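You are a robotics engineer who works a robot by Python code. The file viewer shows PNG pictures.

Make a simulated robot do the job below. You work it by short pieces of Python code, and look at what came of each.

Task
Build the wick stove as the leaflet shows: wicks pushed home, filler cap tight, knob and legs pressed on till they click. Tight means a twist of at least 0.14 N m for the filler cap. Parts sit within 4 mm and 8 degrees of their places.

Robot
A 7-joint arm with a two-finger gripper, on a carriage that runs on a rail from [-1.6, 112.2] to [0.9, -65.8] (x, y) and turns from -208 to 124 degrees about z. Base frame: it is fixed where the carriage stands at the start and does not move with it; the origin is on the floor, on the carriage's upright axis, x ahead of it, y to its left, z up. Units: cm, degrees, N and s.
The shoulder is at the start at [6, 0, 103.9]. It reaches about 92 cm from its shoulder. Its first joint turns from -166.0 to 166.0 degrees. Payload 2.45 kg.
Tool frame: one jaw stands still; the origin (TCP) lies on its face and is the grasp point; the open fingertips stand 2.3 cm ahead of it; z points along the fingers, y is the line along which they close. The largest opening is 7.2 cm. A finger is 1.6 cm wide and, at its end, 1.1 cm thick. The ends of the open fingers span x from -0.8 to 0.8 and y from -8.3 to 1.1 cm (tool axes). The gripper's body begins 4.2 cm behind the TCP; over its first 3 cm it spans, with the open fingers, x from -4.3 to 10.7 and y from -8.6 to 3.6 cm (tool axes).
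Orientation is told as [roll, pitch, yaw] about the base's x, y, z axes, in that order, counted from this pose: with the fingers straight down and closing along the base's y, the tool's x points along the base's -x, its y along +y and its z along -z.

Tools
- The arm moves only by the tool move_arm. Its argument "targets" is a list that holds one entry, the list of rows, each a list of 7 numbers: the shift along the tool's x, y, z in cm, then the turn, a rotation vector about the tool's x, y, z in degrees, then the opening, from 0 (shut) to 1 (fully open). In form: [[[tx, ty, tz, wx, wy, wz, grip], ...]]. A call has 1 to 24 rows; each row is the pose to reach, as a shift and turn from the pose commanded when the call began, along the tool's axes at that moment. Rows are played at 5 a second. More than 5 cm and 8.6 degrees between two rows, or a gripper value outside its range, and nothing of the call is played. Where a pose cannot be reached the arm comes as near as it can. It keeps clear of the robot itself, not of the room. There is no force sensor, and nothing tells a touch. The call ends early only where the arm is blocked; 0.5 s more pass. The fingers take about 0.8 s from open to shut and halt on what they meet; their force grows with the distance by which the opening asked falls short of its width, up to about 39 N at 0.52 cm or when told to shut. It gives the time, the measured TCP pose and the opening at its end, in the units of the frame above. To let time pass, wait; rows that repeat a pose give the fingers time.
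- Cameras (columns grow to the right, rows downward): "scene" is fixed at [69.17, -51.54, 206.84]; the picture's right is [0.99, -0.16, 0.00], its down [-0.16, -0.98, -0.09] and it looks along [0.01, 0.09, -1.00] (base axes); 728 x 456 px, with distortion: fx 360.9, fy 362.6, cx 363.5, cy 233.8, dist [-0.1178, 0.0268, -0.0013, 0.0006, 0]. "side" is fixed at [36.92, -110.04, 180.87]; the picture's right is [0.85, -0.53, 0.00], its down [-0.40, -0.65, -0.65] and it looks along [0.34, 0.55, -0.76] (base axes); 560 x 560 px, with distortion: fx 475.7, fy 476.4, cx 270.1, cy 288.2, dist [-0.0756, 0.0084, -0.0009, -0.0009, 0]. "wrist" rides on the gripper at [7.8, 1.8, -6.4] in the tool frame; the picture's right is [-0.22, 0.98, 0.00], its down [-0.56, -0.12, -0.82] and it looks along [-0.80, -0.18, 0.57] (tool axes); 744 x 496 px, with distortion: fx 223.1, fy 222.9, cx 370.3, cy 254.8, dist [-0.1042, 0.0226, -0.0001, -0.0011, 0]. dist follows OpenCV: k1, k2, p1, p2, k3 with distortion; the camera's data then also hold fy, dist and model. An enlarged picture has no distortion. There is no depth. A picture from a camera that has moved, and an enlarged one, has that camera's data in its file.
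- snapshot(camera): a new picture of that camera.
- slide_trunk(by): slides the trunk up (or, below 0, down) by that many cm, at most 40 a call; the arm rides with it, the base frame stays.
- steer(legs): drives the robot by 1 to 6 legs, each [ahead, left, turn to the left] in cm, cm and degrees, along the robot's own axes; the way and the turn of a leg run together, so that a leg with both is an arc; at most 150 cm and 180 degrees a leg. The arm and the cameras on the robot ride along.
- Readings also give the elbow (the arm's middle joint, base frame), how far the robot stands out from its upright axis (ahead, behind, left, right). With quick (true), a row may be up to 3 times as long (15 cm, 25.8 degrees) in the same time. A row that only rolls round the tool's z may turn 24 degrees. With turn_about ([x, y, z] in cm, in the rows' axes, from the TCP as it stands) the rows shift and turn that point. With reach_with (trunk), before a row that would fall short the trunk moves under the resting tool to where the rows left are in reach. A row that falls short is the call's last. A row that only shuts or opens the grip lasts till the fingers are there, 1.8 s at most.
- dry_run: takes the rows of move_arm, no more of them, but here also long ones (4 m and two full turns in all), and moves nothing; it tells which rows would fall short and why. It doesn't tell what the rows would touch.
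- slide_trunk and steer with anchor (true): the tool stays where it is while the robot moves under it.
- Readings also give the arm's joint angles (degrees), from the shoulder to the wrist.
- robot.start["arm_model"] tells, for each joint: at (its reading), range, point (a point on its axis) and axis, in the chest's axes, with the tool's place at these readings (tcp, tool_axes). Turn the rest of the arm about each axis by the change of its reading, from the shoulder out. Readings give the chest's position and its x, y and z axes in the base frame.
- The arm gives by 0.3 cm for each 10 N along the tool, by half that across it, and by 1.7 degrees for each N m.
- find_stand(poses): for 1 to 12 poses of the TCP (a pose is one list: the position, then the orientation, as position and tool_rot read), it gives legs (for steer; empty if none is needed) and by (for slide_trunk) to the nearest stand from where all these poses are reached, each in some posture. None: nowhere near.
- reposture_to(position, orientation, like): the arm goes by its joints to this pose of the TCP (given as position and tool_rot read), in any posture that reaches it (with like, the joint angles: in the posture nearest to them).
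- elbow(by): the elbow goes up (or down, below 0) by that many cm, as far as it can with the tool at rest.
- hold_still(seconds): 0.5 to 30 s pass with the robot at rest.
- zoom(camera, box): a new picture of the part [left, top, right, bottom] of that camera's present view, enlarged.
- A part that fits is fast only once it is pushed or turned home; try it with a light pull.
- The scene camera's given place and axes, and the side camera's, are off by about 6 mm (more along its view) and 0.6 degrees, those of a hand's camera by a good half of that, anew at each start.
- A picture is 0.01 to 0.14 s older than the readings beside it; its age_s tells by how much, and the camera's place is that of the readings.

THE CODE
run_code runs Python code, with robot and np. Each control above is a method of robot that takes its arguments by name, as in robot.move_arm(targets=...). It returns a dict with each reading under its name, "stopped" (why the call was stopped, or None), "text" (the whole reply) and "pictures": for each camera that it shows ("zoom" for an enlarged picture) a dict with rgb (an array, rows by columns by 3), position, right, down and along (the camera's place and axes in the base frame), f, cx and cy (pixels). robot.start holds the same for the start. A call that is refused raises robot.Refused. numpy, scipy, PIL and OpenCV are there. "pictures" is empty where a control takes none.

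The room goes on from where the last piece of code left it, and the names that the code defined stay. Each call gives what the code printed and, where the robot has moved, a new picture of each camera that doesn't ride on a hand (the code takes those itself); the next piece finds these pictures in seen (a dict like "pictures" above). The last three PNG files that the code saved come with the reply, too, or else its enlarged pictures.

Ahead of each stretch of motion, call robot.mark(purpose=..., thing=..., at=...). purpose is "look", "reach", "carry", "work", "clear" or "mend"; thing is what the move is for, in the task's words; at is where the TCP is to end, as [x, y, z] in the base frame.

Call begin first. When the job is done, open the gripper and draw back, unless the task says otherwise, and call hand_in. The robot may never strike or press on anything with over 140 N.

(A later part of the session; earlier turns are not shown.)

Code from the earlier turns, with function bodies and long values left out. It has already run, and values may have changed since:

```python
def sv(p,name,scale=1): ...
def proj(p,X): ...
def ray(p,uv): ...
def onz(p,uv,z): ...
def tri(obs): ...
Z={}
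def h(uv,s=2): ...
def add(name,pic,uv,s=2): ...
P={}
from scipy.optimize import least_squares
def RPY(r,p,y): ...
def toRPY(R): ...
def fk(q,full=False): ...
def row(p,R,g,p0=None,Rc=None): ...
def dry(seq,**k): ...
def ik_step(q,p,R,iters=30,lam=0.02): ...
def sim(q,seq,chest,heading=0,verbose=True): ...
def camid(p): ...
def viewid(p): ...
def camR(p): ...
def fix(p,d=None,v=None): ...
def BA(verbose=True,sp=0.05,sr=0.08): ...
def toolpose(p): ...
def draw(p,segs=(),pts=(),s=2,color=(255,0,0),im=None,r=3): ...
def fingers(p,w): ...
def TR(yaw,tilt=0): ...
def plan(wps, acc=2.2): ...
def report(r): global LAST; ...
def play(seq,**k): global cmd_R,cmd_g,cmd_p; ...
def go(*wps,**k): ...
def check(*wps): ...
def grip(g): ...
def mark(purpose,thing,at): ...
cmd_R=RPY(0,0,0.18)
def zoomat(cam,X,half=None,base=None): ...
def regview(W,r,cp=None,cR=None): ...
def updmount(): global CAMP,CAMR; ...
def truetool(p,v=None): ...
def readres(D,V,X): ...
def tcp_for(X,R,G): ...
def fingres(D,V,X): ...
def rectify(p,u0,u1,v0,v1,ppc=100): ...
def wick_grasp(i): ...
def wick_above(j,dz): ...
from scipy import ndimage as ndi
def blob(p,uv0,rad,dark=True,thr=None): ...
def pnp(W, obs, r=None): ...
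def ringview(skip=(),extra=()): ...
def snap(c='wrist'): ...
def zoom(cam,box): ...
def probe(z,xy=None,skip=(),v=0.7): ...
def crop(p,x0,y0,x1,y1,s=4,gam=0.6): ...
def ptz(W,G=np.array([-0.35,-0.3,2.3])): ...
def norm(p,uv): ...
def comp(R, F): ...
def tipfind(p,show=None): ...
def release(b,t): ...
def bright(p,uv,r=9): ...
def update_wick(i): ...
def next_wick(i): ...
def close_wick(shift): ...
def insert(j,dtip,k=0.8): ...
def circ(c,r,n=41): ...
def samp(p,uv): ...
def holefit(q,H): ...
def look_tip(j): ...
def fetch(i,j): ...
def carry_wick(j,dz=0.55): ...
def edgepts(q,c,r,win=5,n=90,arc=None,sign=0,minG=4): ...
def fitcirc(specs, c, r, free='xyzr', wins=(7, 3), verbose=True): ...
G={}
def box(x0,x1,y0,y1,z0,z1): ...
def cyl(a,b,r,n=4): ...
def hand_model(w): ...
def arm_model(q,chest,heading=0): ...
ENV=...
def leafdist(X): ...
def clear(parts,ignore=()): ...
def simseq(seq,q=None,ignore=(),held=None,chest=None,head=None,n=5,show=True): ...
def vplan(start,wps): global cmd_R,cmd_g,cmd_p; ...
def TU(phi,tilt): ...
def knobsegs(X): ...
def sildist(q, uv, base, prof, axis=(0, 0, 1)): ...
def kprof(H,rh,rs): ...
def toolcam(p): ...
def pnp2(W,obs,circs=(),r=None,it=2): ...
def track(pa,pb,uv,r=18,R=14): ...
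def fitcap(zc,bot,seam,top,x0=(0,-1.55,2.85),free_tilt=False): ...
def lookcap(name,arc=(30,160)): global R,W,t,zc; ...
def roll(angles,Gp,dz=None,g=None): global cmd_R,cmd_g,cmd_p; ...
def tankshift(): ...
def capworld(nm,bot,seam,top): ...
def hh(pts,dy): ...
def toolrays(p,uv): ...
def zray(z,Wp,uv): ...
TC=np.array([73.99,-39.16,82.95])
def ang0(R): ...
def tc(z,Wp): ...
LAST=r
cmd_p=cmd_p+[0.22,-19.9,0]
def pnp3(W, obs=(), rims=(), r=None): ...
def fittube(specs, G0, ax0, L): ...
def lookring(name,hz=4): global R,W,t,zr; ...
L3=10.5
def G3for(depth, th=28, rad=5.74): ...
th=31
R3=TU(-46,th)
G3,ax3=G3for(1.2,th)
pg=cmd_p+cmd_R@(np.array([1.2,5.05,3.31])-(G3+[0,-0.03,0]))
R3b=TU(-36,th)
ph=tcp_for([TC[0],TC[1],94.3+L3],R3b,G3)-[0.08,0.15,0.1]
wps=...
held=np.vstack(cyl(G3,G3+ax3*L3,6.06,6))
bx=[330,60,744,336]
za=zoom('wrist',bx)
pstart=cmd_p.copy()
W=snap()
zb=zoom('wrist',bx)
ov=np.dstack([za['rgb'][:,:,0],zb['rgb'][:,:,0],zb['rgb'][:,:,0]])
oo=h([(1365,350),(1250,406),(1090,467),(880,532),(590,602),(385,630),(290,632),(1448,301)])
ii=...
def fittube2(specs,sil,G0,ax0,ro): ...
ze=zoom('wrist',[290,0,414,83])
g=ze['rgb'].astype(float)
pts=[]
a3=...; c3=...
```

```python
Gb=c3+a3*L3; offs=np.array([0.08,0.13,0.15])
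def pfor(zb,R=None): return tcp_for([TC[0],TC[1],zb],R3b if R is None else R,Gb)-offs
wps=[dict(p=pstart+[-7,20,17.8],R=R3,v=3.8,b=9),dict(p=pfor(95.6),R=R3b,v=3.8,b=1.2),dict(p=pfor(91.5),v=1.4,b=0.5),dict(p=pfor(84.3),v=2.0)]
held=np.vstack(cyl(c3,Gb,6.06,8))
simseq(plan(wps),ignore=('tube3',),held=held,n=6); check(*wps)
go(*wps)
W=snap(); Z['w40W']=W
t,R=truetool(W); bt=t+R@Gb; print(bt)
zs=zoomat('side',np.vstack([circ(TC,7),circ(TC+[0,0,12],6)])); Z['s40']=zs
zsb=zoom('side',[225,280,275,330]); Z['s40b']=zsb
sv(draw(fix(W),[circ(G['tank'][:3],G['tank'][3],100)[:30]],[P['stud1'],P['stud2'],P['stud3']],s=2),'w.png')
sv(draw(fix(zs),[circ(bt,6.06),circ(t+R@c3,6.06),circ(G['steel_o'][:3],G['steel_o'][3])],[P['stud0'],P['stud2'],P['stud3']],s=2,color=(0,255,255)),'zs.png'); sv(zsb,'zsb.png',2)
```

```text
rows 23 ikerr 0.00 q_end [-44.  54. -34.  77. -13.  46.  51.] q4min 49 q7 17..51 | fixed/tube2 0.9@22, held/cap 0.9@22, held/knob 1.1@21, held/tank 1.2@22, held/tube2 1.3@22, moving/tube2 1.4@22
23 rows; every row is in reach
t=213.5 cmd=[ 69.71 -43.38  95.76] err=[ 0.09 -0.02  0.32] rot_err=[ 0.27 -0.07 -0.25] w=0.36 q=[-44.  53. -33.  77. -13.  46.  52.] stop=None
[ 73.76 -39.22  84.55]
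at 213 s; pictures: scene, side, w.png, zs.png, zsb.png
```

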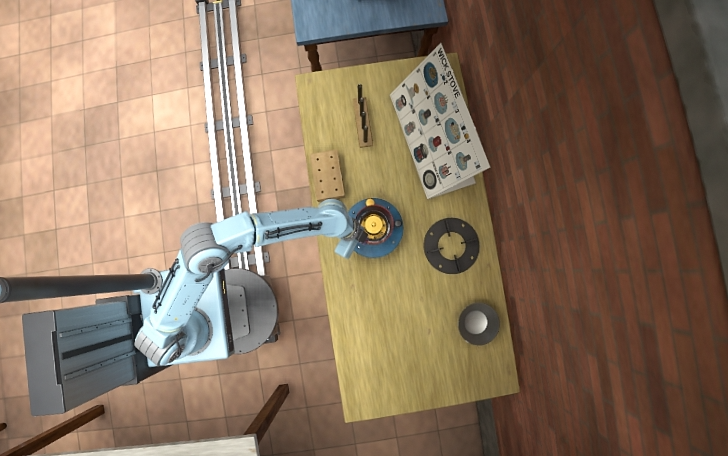

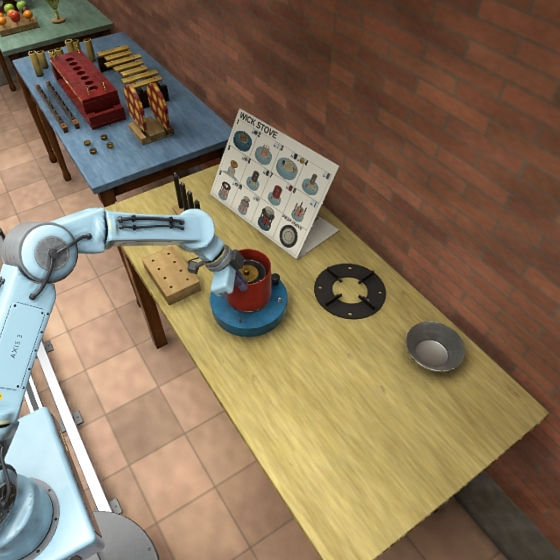

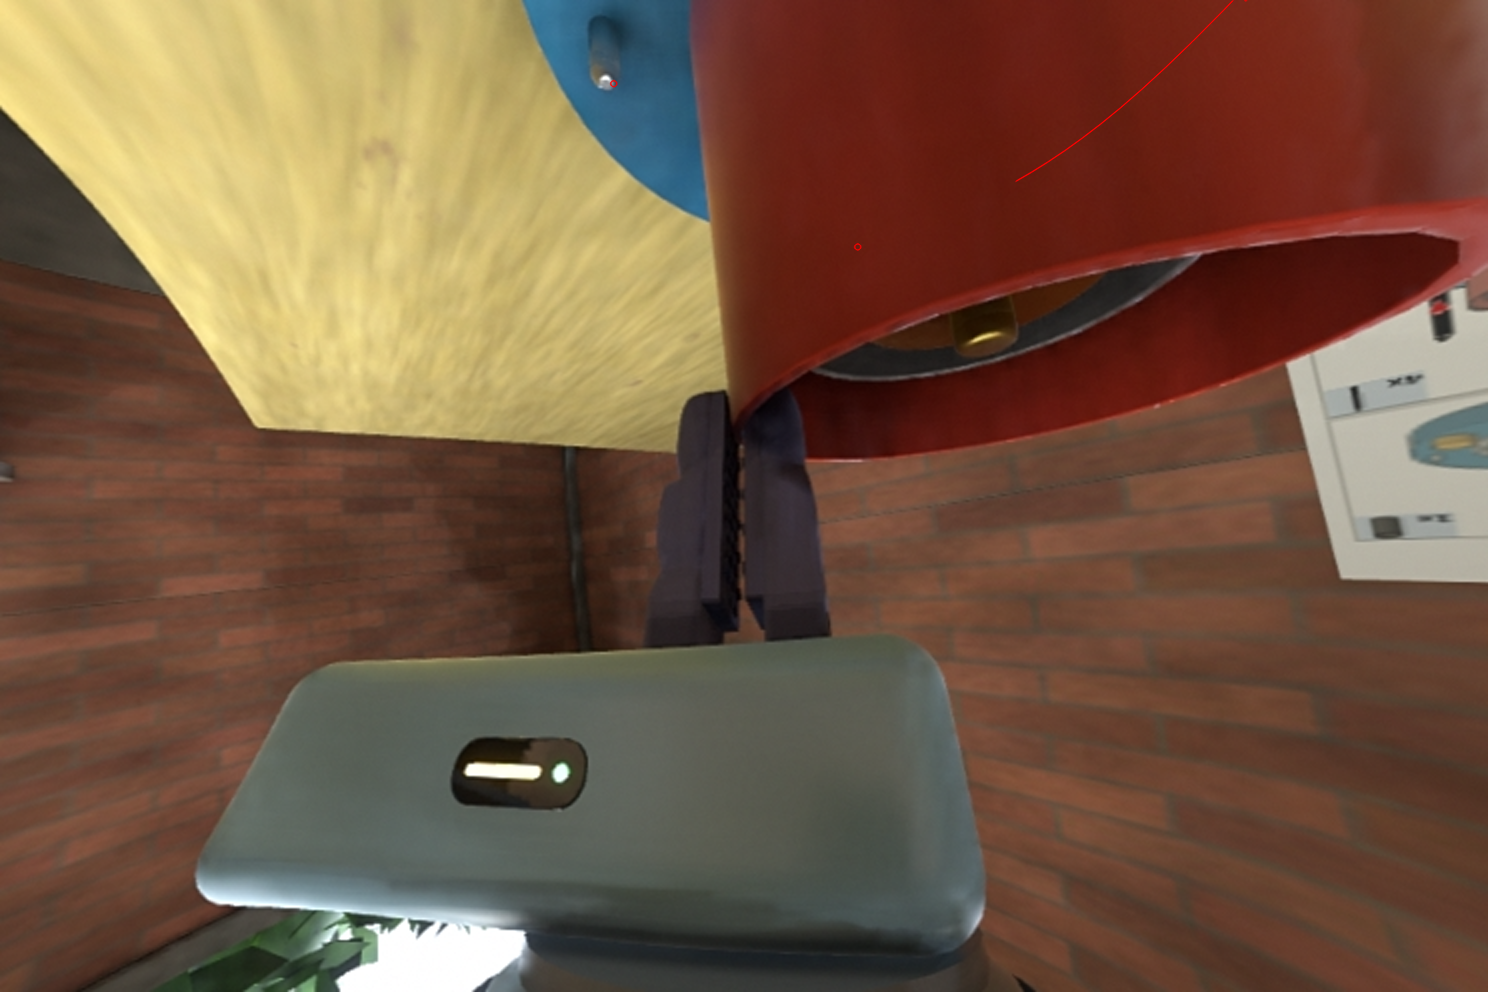

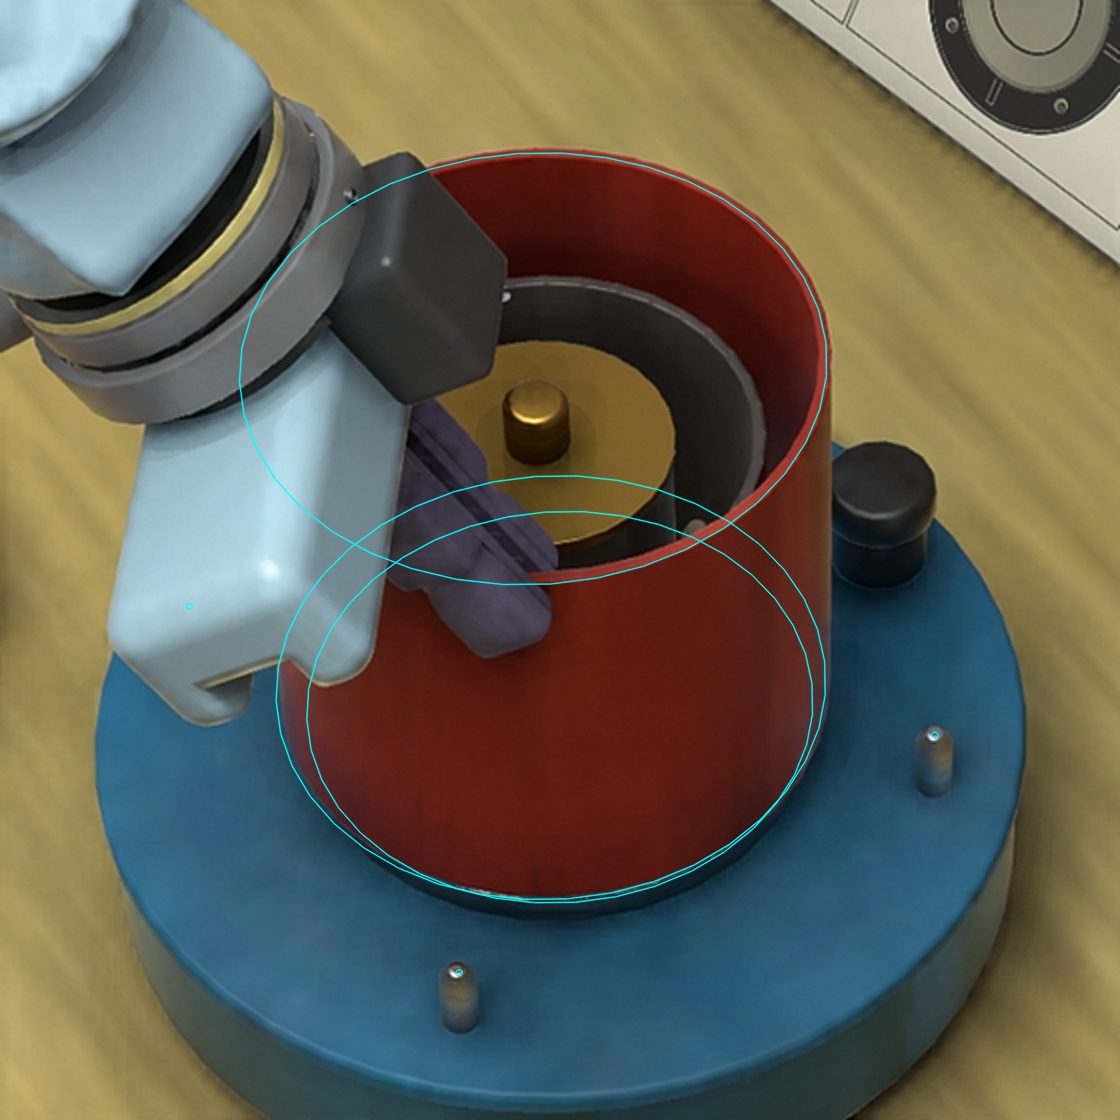

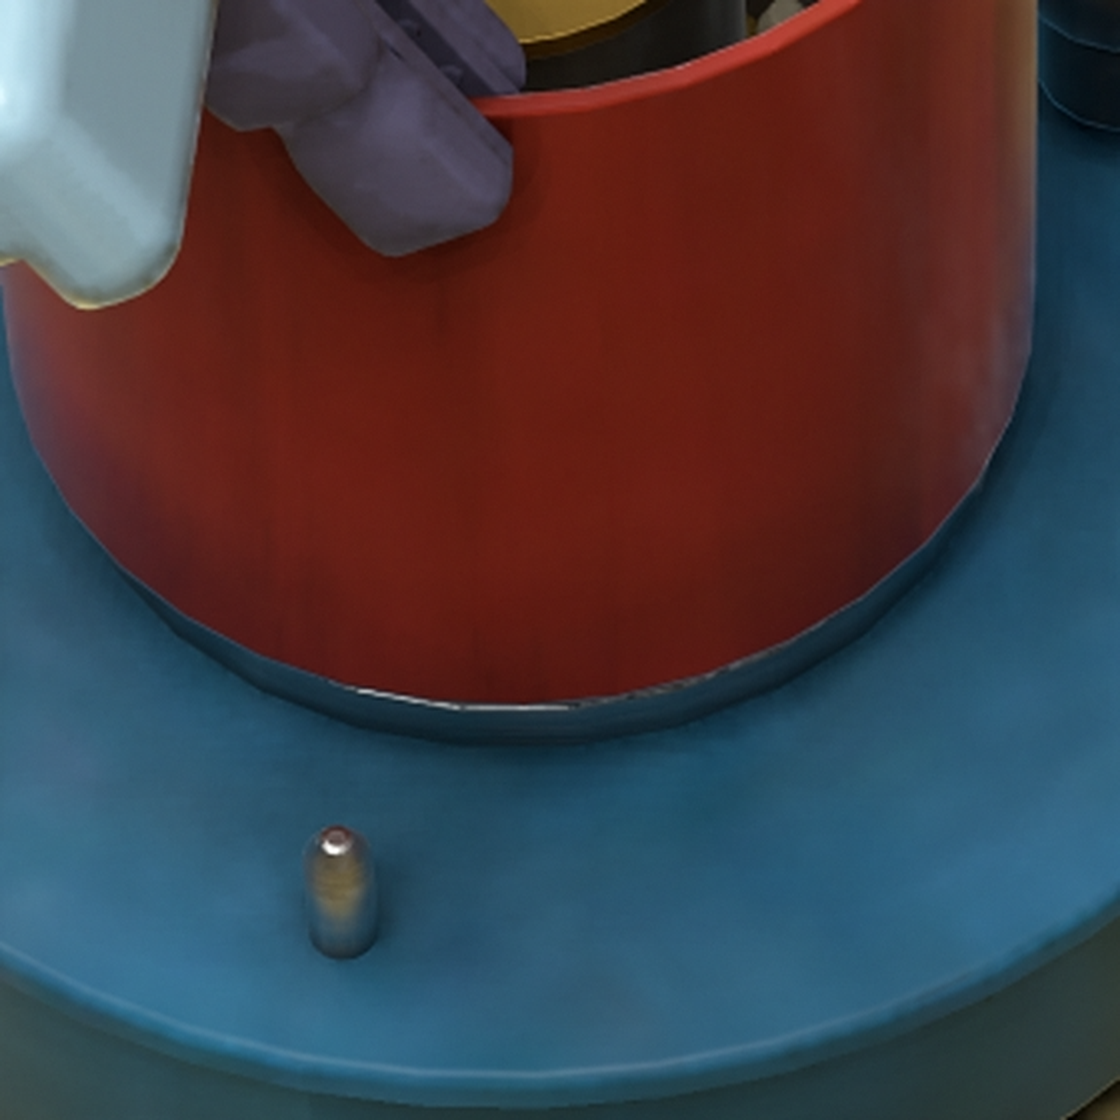

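```python
zw=zoom('wrist',[245,0,410,110]); sv(zw,'zw.png',2)
zsc_=zoomat('scene',circ(TC+[0,0,5],9)); 
t,R=pnp2(W,[(W,P['stud3'],h((605,81)))],[(zw,G['tank'],(205,275))])
bt=t+R@Gb; tp=t+R@c3; print('wrist: bottom',bt,'top',tp)
cb_=fitcirc([(zsb,(165,310))],bt,6.06,free='xy',wins=(8,3))
ct_=fitcirc([(zs,(-60,100))],tp,6.06,free='xy',wins=(4,2))
cs_=fitcirc([(zsc_,(-100,120))],tp,5.8,free='xy',wins=(3,2))
sv(draw(fix(zsc_),[circ(tp,6.06),circ(tp,5.8),circ((73.95,-39.29,92.5),4.7),circ(G['tank'][:3],G['tank'][3],100)],[P['stud1'],P['stud2'],P['stud3']],s=2,color=(0,255,255)),'sc.png')
sv(draw(fix(zsb),[circ(bt,6.06),circ(G['steel_o'][:3],G['steel_o'][3])],[P['stud3']],s=2,color=(0,255,255)),'zsb.png')
```

```text
pnp rms=0.41 sd [0.04 0.06 0.06 0.09 0.09 0.09] true-cmd [0.04 0.05 0.29] rot [ 0.46  0.03 -0.14]
wrist: bottom [ 73.95 -39.16  84.47] top [ 73.93 -39.28  94.97]
circle [ 73.93 -39.19  84.47   6.06] n 90 mad 0.019
circle [ 73.91 -39.22  94.97   6.06] n 85 mad 0.006
circle [ 73.94 -39.23  94.97   5.8 ] n 90 mad 0.012
at 213 s; pictures: zw.png, sc.png, zsb.png
```

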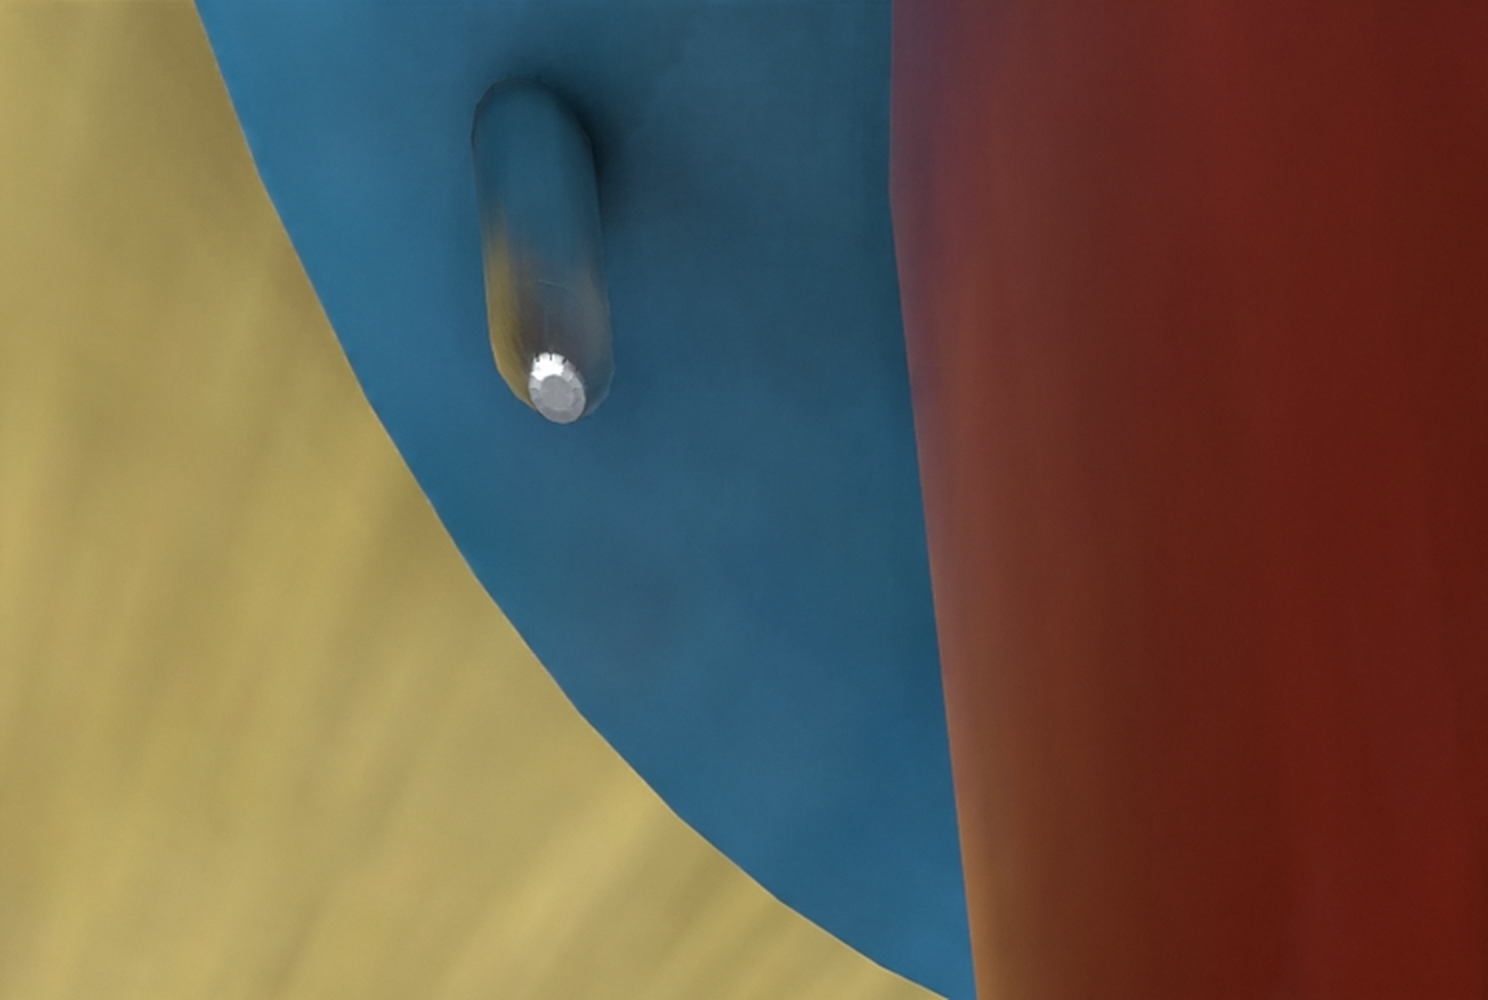

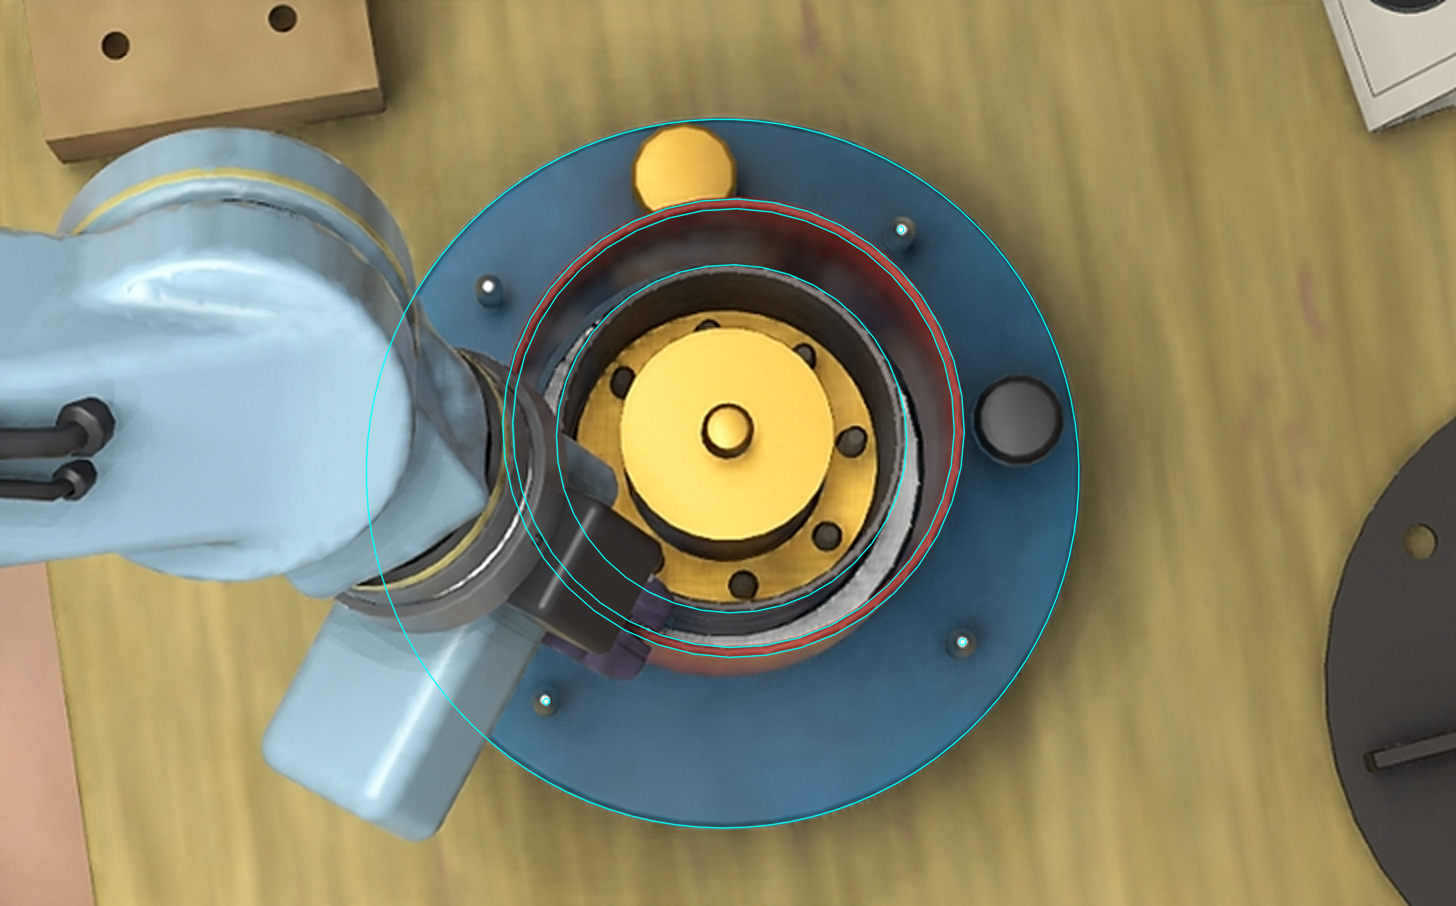

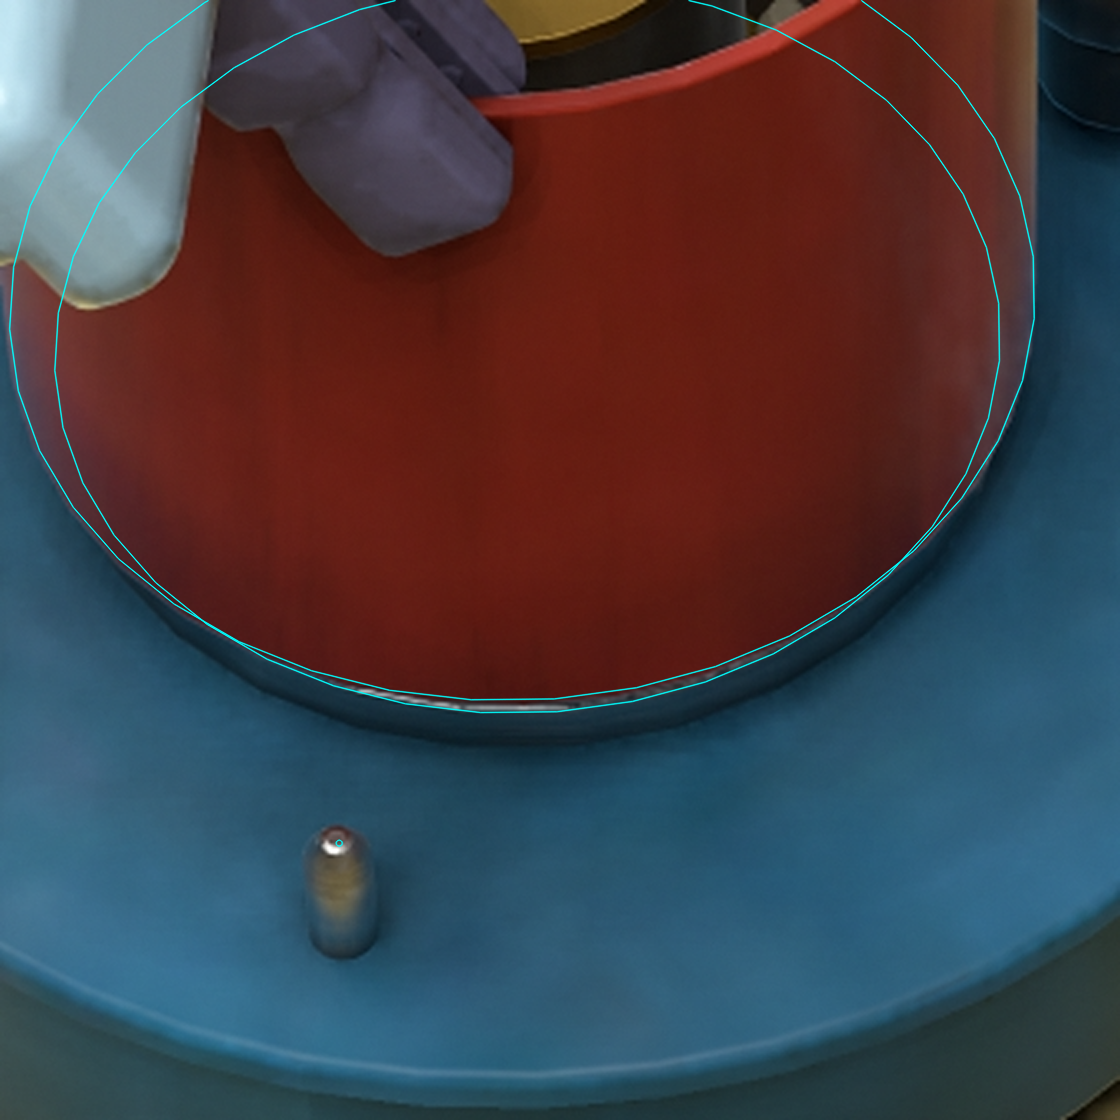

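```python
go(dict(p=cmd_p+[0.05,0.01,-1.3],v=0.6))
W=snap(); zw=zoom('wrist',[245,0,410,110]); zsb=zoom('side',[225,280,275,330])
bt2=bt+[0.05,0.01,-1.3]
cb_=fitcirc([(zsb,(165,310))],bt2,6.06,free='xy',wins=(8,3))
sv(draw(fix(zsb),[circ(bt2,6.06),circ([TC[0],TC[1],83.0],6.06)],[P['stud3']],s=2,color=(0,255,255)),'zsb.png'); sv(W,'w.png',1.5)
```

```text
t=214.5 cmd=[ 69.76 -43.37  94.46] err=[0.01 0.27 0.34] rot_err=[ 0.27 -0.07 -0.25] w=0.36 q=[-44.  55. -33.  77. -13.  44.  53.] stop=None
circle [ 73.96 -39.04  83.17   6.06] n 90 mad 0.007
at 215 s; pictures: scene, side, zsb.png, w.png
```

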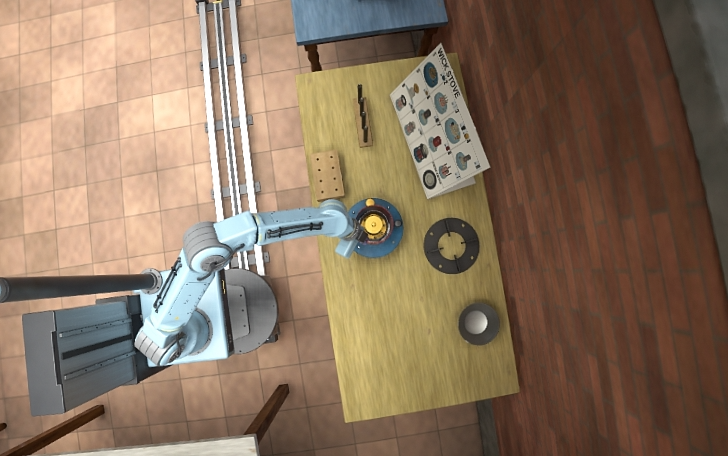

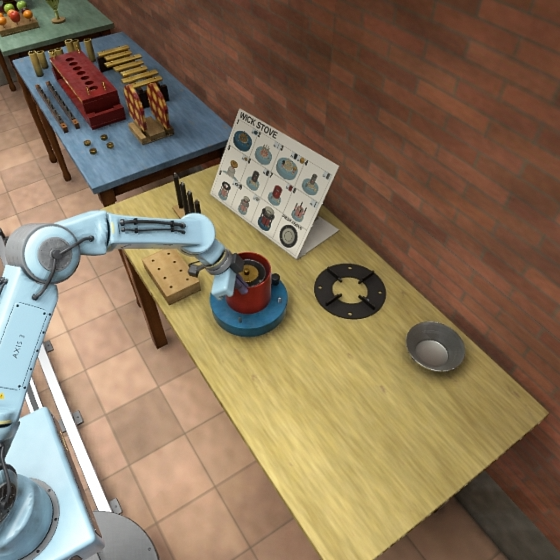

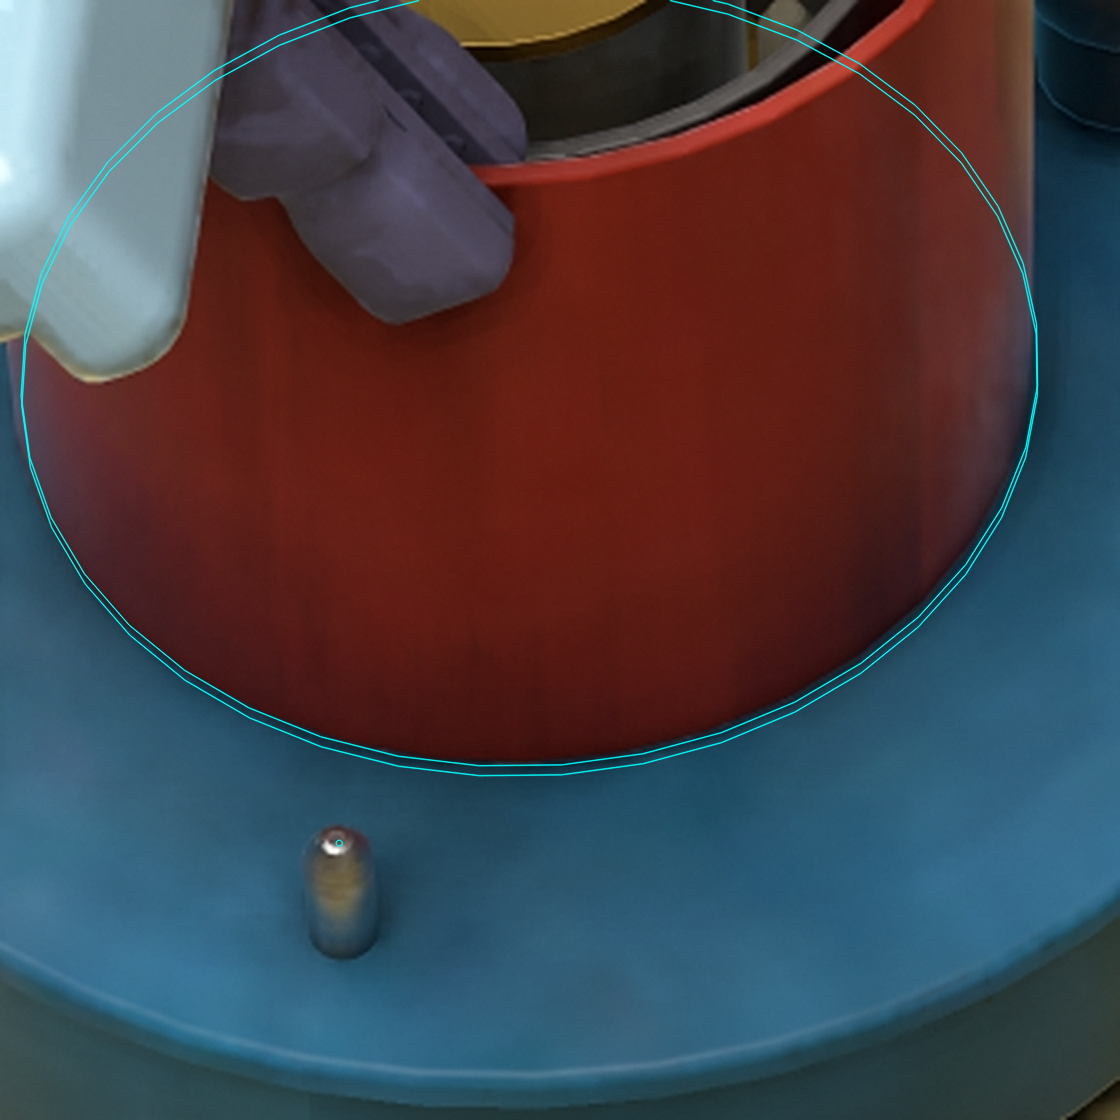

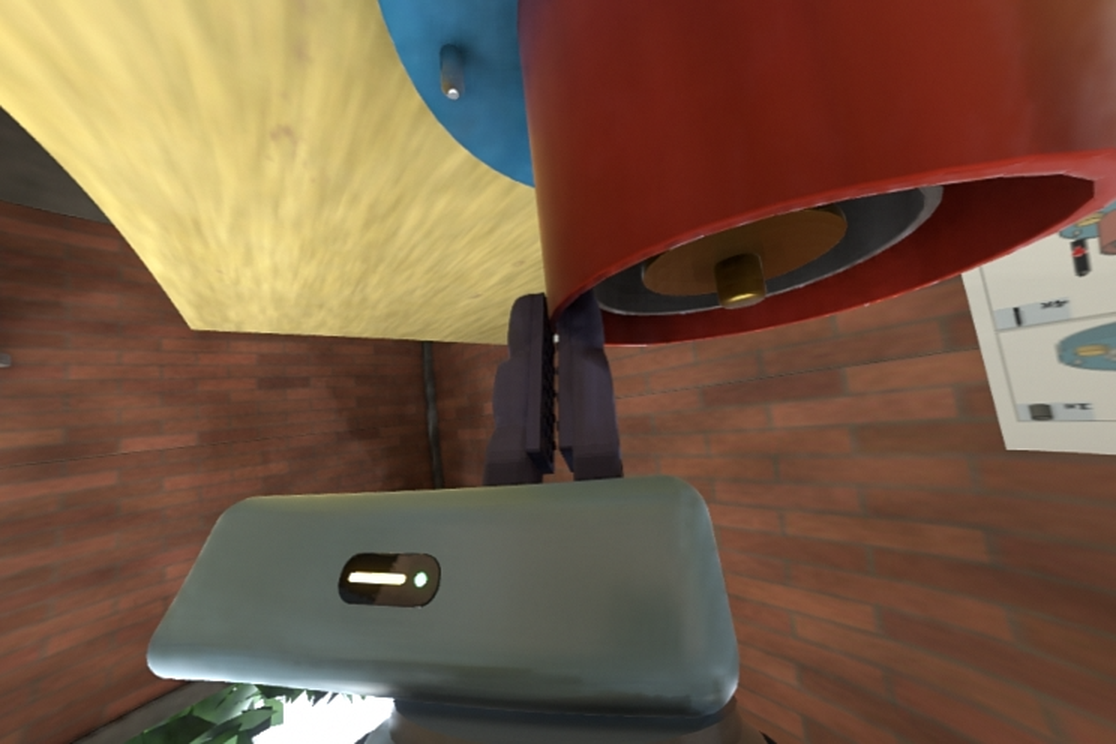

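```python
mark('clear','red tube',cmd_p+[0,0,5])
play([(cmd_p,cmd_R,0.16)])
go(dict(p=cmd_p+[0,0,0.5]+cmd_R[:,1]*0.06,v=0.8,b=0.2),dict(p=cmd_p+[0,0,1.6]+cmd_R[:,1]*0.1,v=1.5,b=0.5),dict(p=cmd_p+[0,0,5.0],v=2.5))
ENV['tube3']=(73.97,-39.1,6.06,83,93.5)
zs=zoomat('side',np.vstack([circ(TC,7),circ(TC+[0,0,12],6)])); Z['s41']=zs
zsc_=zoomat('scene',circ(TC+[0,0,5],9)); Z['c41']=zsc_
ct_=fitcirc([(zs,(-60,100))],[73.97,-39.1,93.5],6.06,free='xy',wins=(4,2)); cb_=fitcirc([(zs,(200,310))],[73.97,-39.1,83.0],6.06,free='xy',wins=(4,2))
cs_=fitcirc([(zsc_,(-100,120))],[73.97,-39.1,93.5],5.8,free='xy',wins=(3,2))
sv(draw(fix(zs),[circ(cs_[:3],6.06),circ([cs_[0],cs_[1],83.0],6.06)],[P['stud2'],P['stud3']],s=2,color=(0,255,255)),'zs.png')
LG=[np.array([75.84,8.3]),np.array([75.81,3.3]),np.array([75.80,-1.7]),np.array([75.78,-6.69])]
zl=zoomat('side',np.array([[*LG[0],93],[*LG[3],78],[78,-10,78],[73,-10,78]])); Z['s41l']=zl; sv(zl,'zl.png',2)
print([k for k in Z if 'leg' in k.lower()])
```

```text
t=215.1 cmd=[ 69.76 -43.37  94.46] err=[0.01 0.26 0.36] rot_err=[ 0.27 -0.07 -0.25] w=1.21 q=[-44.  55. -33.  77. -13.  45.  53.] stop=None
t=216.4 cmd=[ 69.76 -43.37  99.46] err=[ 0.02 -0.1   0.11] rot_err=[ 0.4  -0.04 -0.19] w=1.21 q=[-44.  51. -34.  75. -15.  51.  49.] stop=None
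circle [ 73.9  -39.14  93.5    6.06] n 73 mad 0.011
circle [ 73.9  -39.11  83.     6.06] n 90 mad 0.011
circle [ 73.93 -39.12  93.5    5.8 ] n 90 mad 0.014
['scene_leg', 'side_leg']
at 216 s; pictures: scene, side, zs.png, zl.png
```

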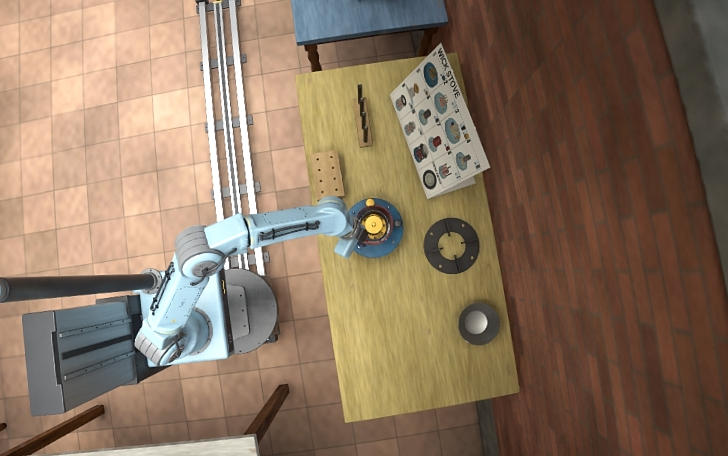

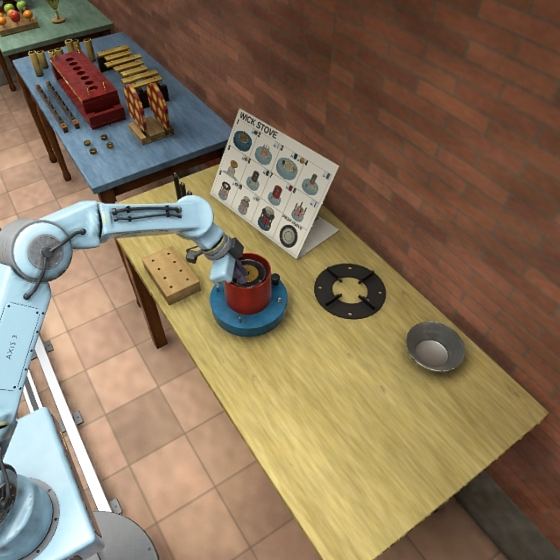

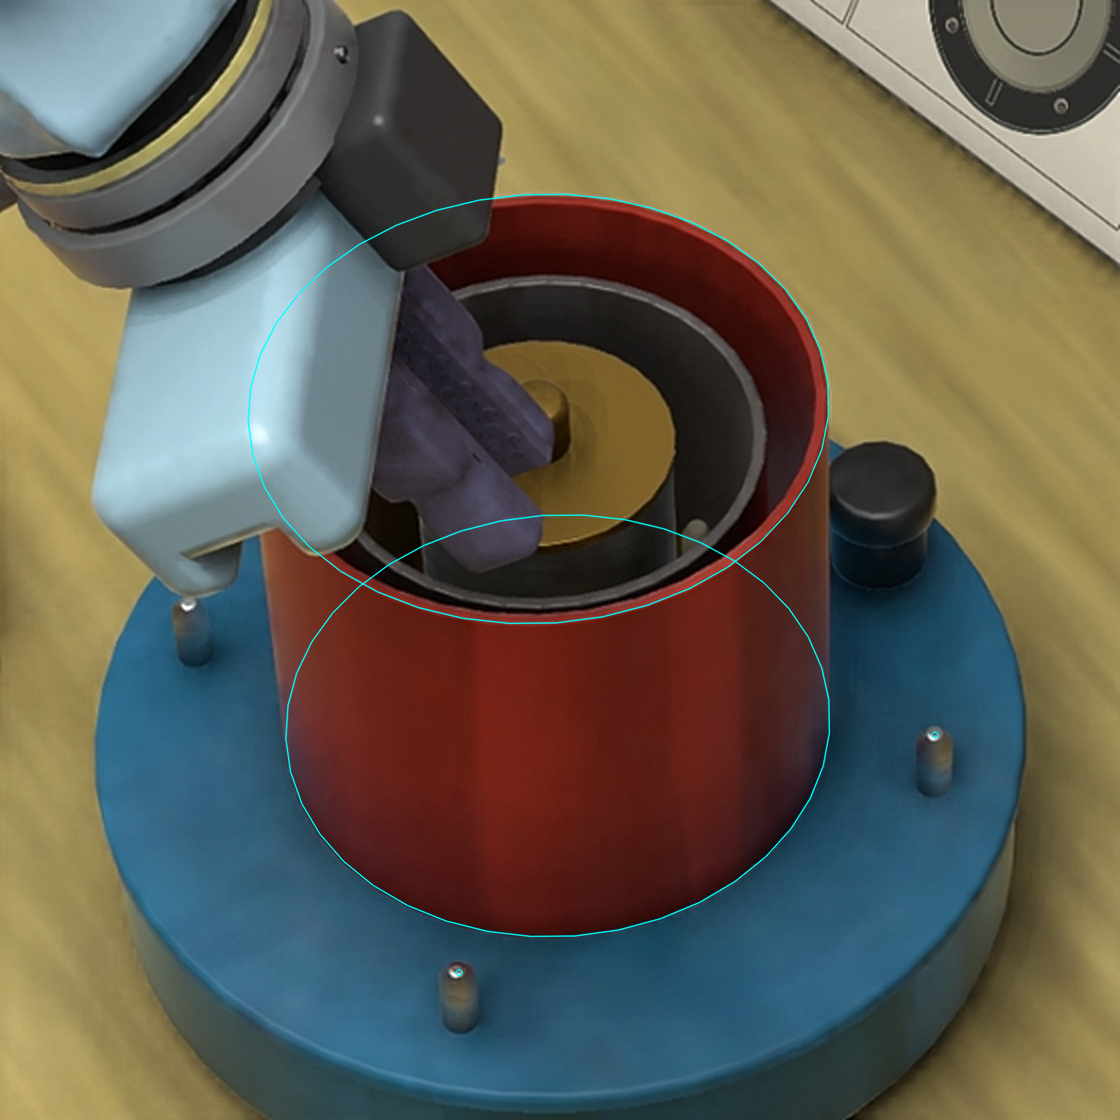

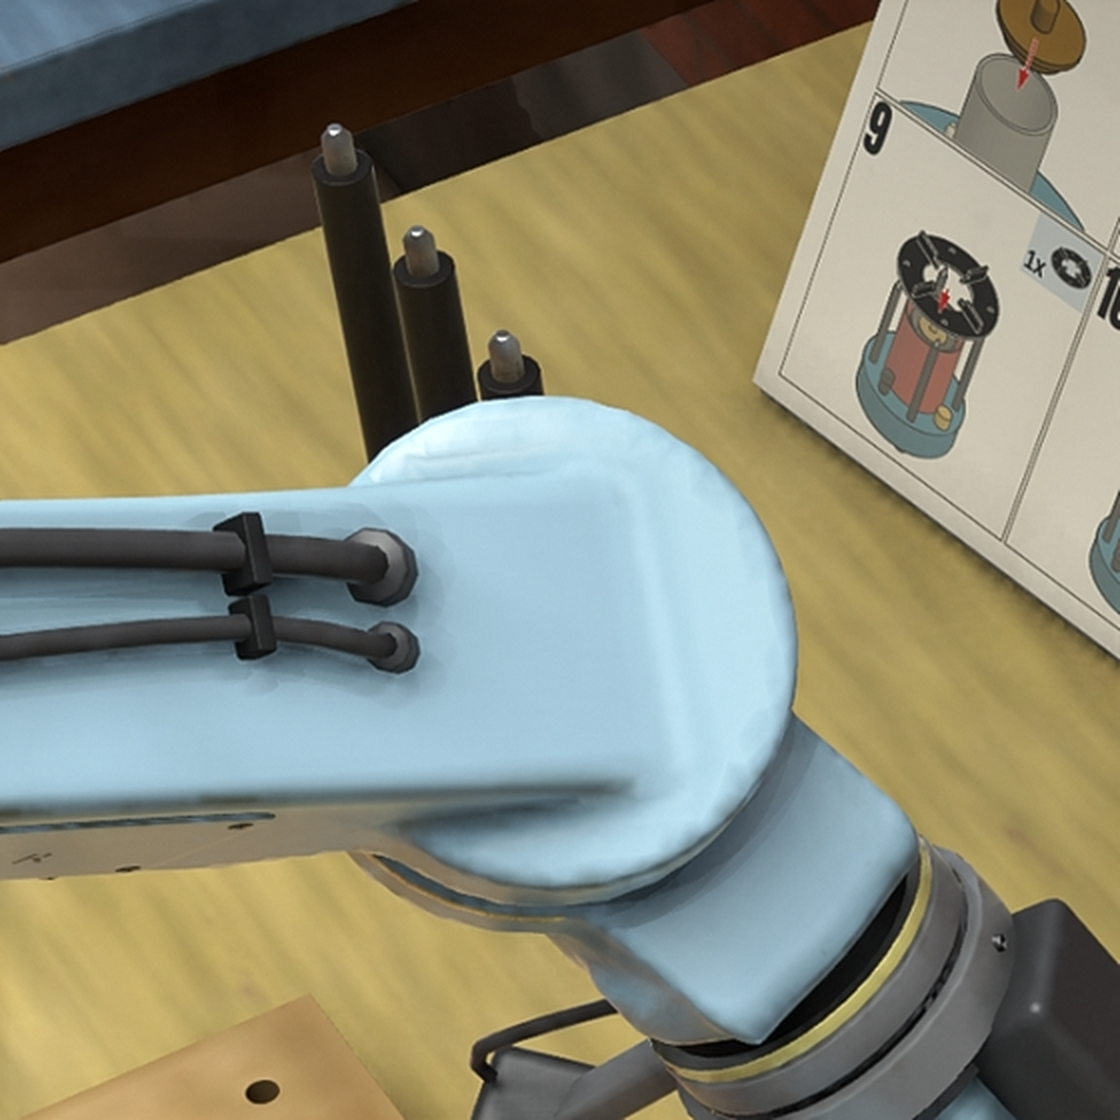

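```python
mark('reach','leg',[75.4,-6.0,91.0])
cb0=np.array(LAST['chest position'])
r=robot.steer(legs=[[0,36.5,0]]); LAST=r; print(r['text'])
print('chest moved',np.array(r['chest position'])-cb0,'tcp-cmd',np.array(r['position'])-cmd_p)
W=snap(); sv(W,'w.png',1.5)
sv(draw(fix(Z['side_leg']),[circ([*LG[3],z],0.75) for z in (79.0,91.4)],[[*l,92.79] for l in LG],s=2,color=(0,255,255)),'zl.png')
```

```text
time_s: 219.0
position: [69.48, -6.72, 99.59]
tool_rot: [0.4, -30.8, -36.5]
gripper_width: 1.21
joint angles: [-44.2, 50.9, -33.7, 74.8, -14.8, 50.6, 49.1]
elbow: [32.06, -6.86, 127.41]
trunk travel left (down, up): [-52.2, 6.8]
robot x, y, heading: [0.1, -28.8, 0.0]
stands out: [71.1, 22.8, 162.0, 58.4]
chest position: [0.47, -28.64, 103.92]
chest axes: [[1.0, -0.0005, -0.0001], [0.0005, 1.0, -0.0001], [0.0001, 0.0001, 1.0]]
chest moved [-0.43 36.9  -0.04] tcp-cmd [-0.28 36.65  0.13]
at 219 s; pictures: scene, side, w.png, zl.png
```

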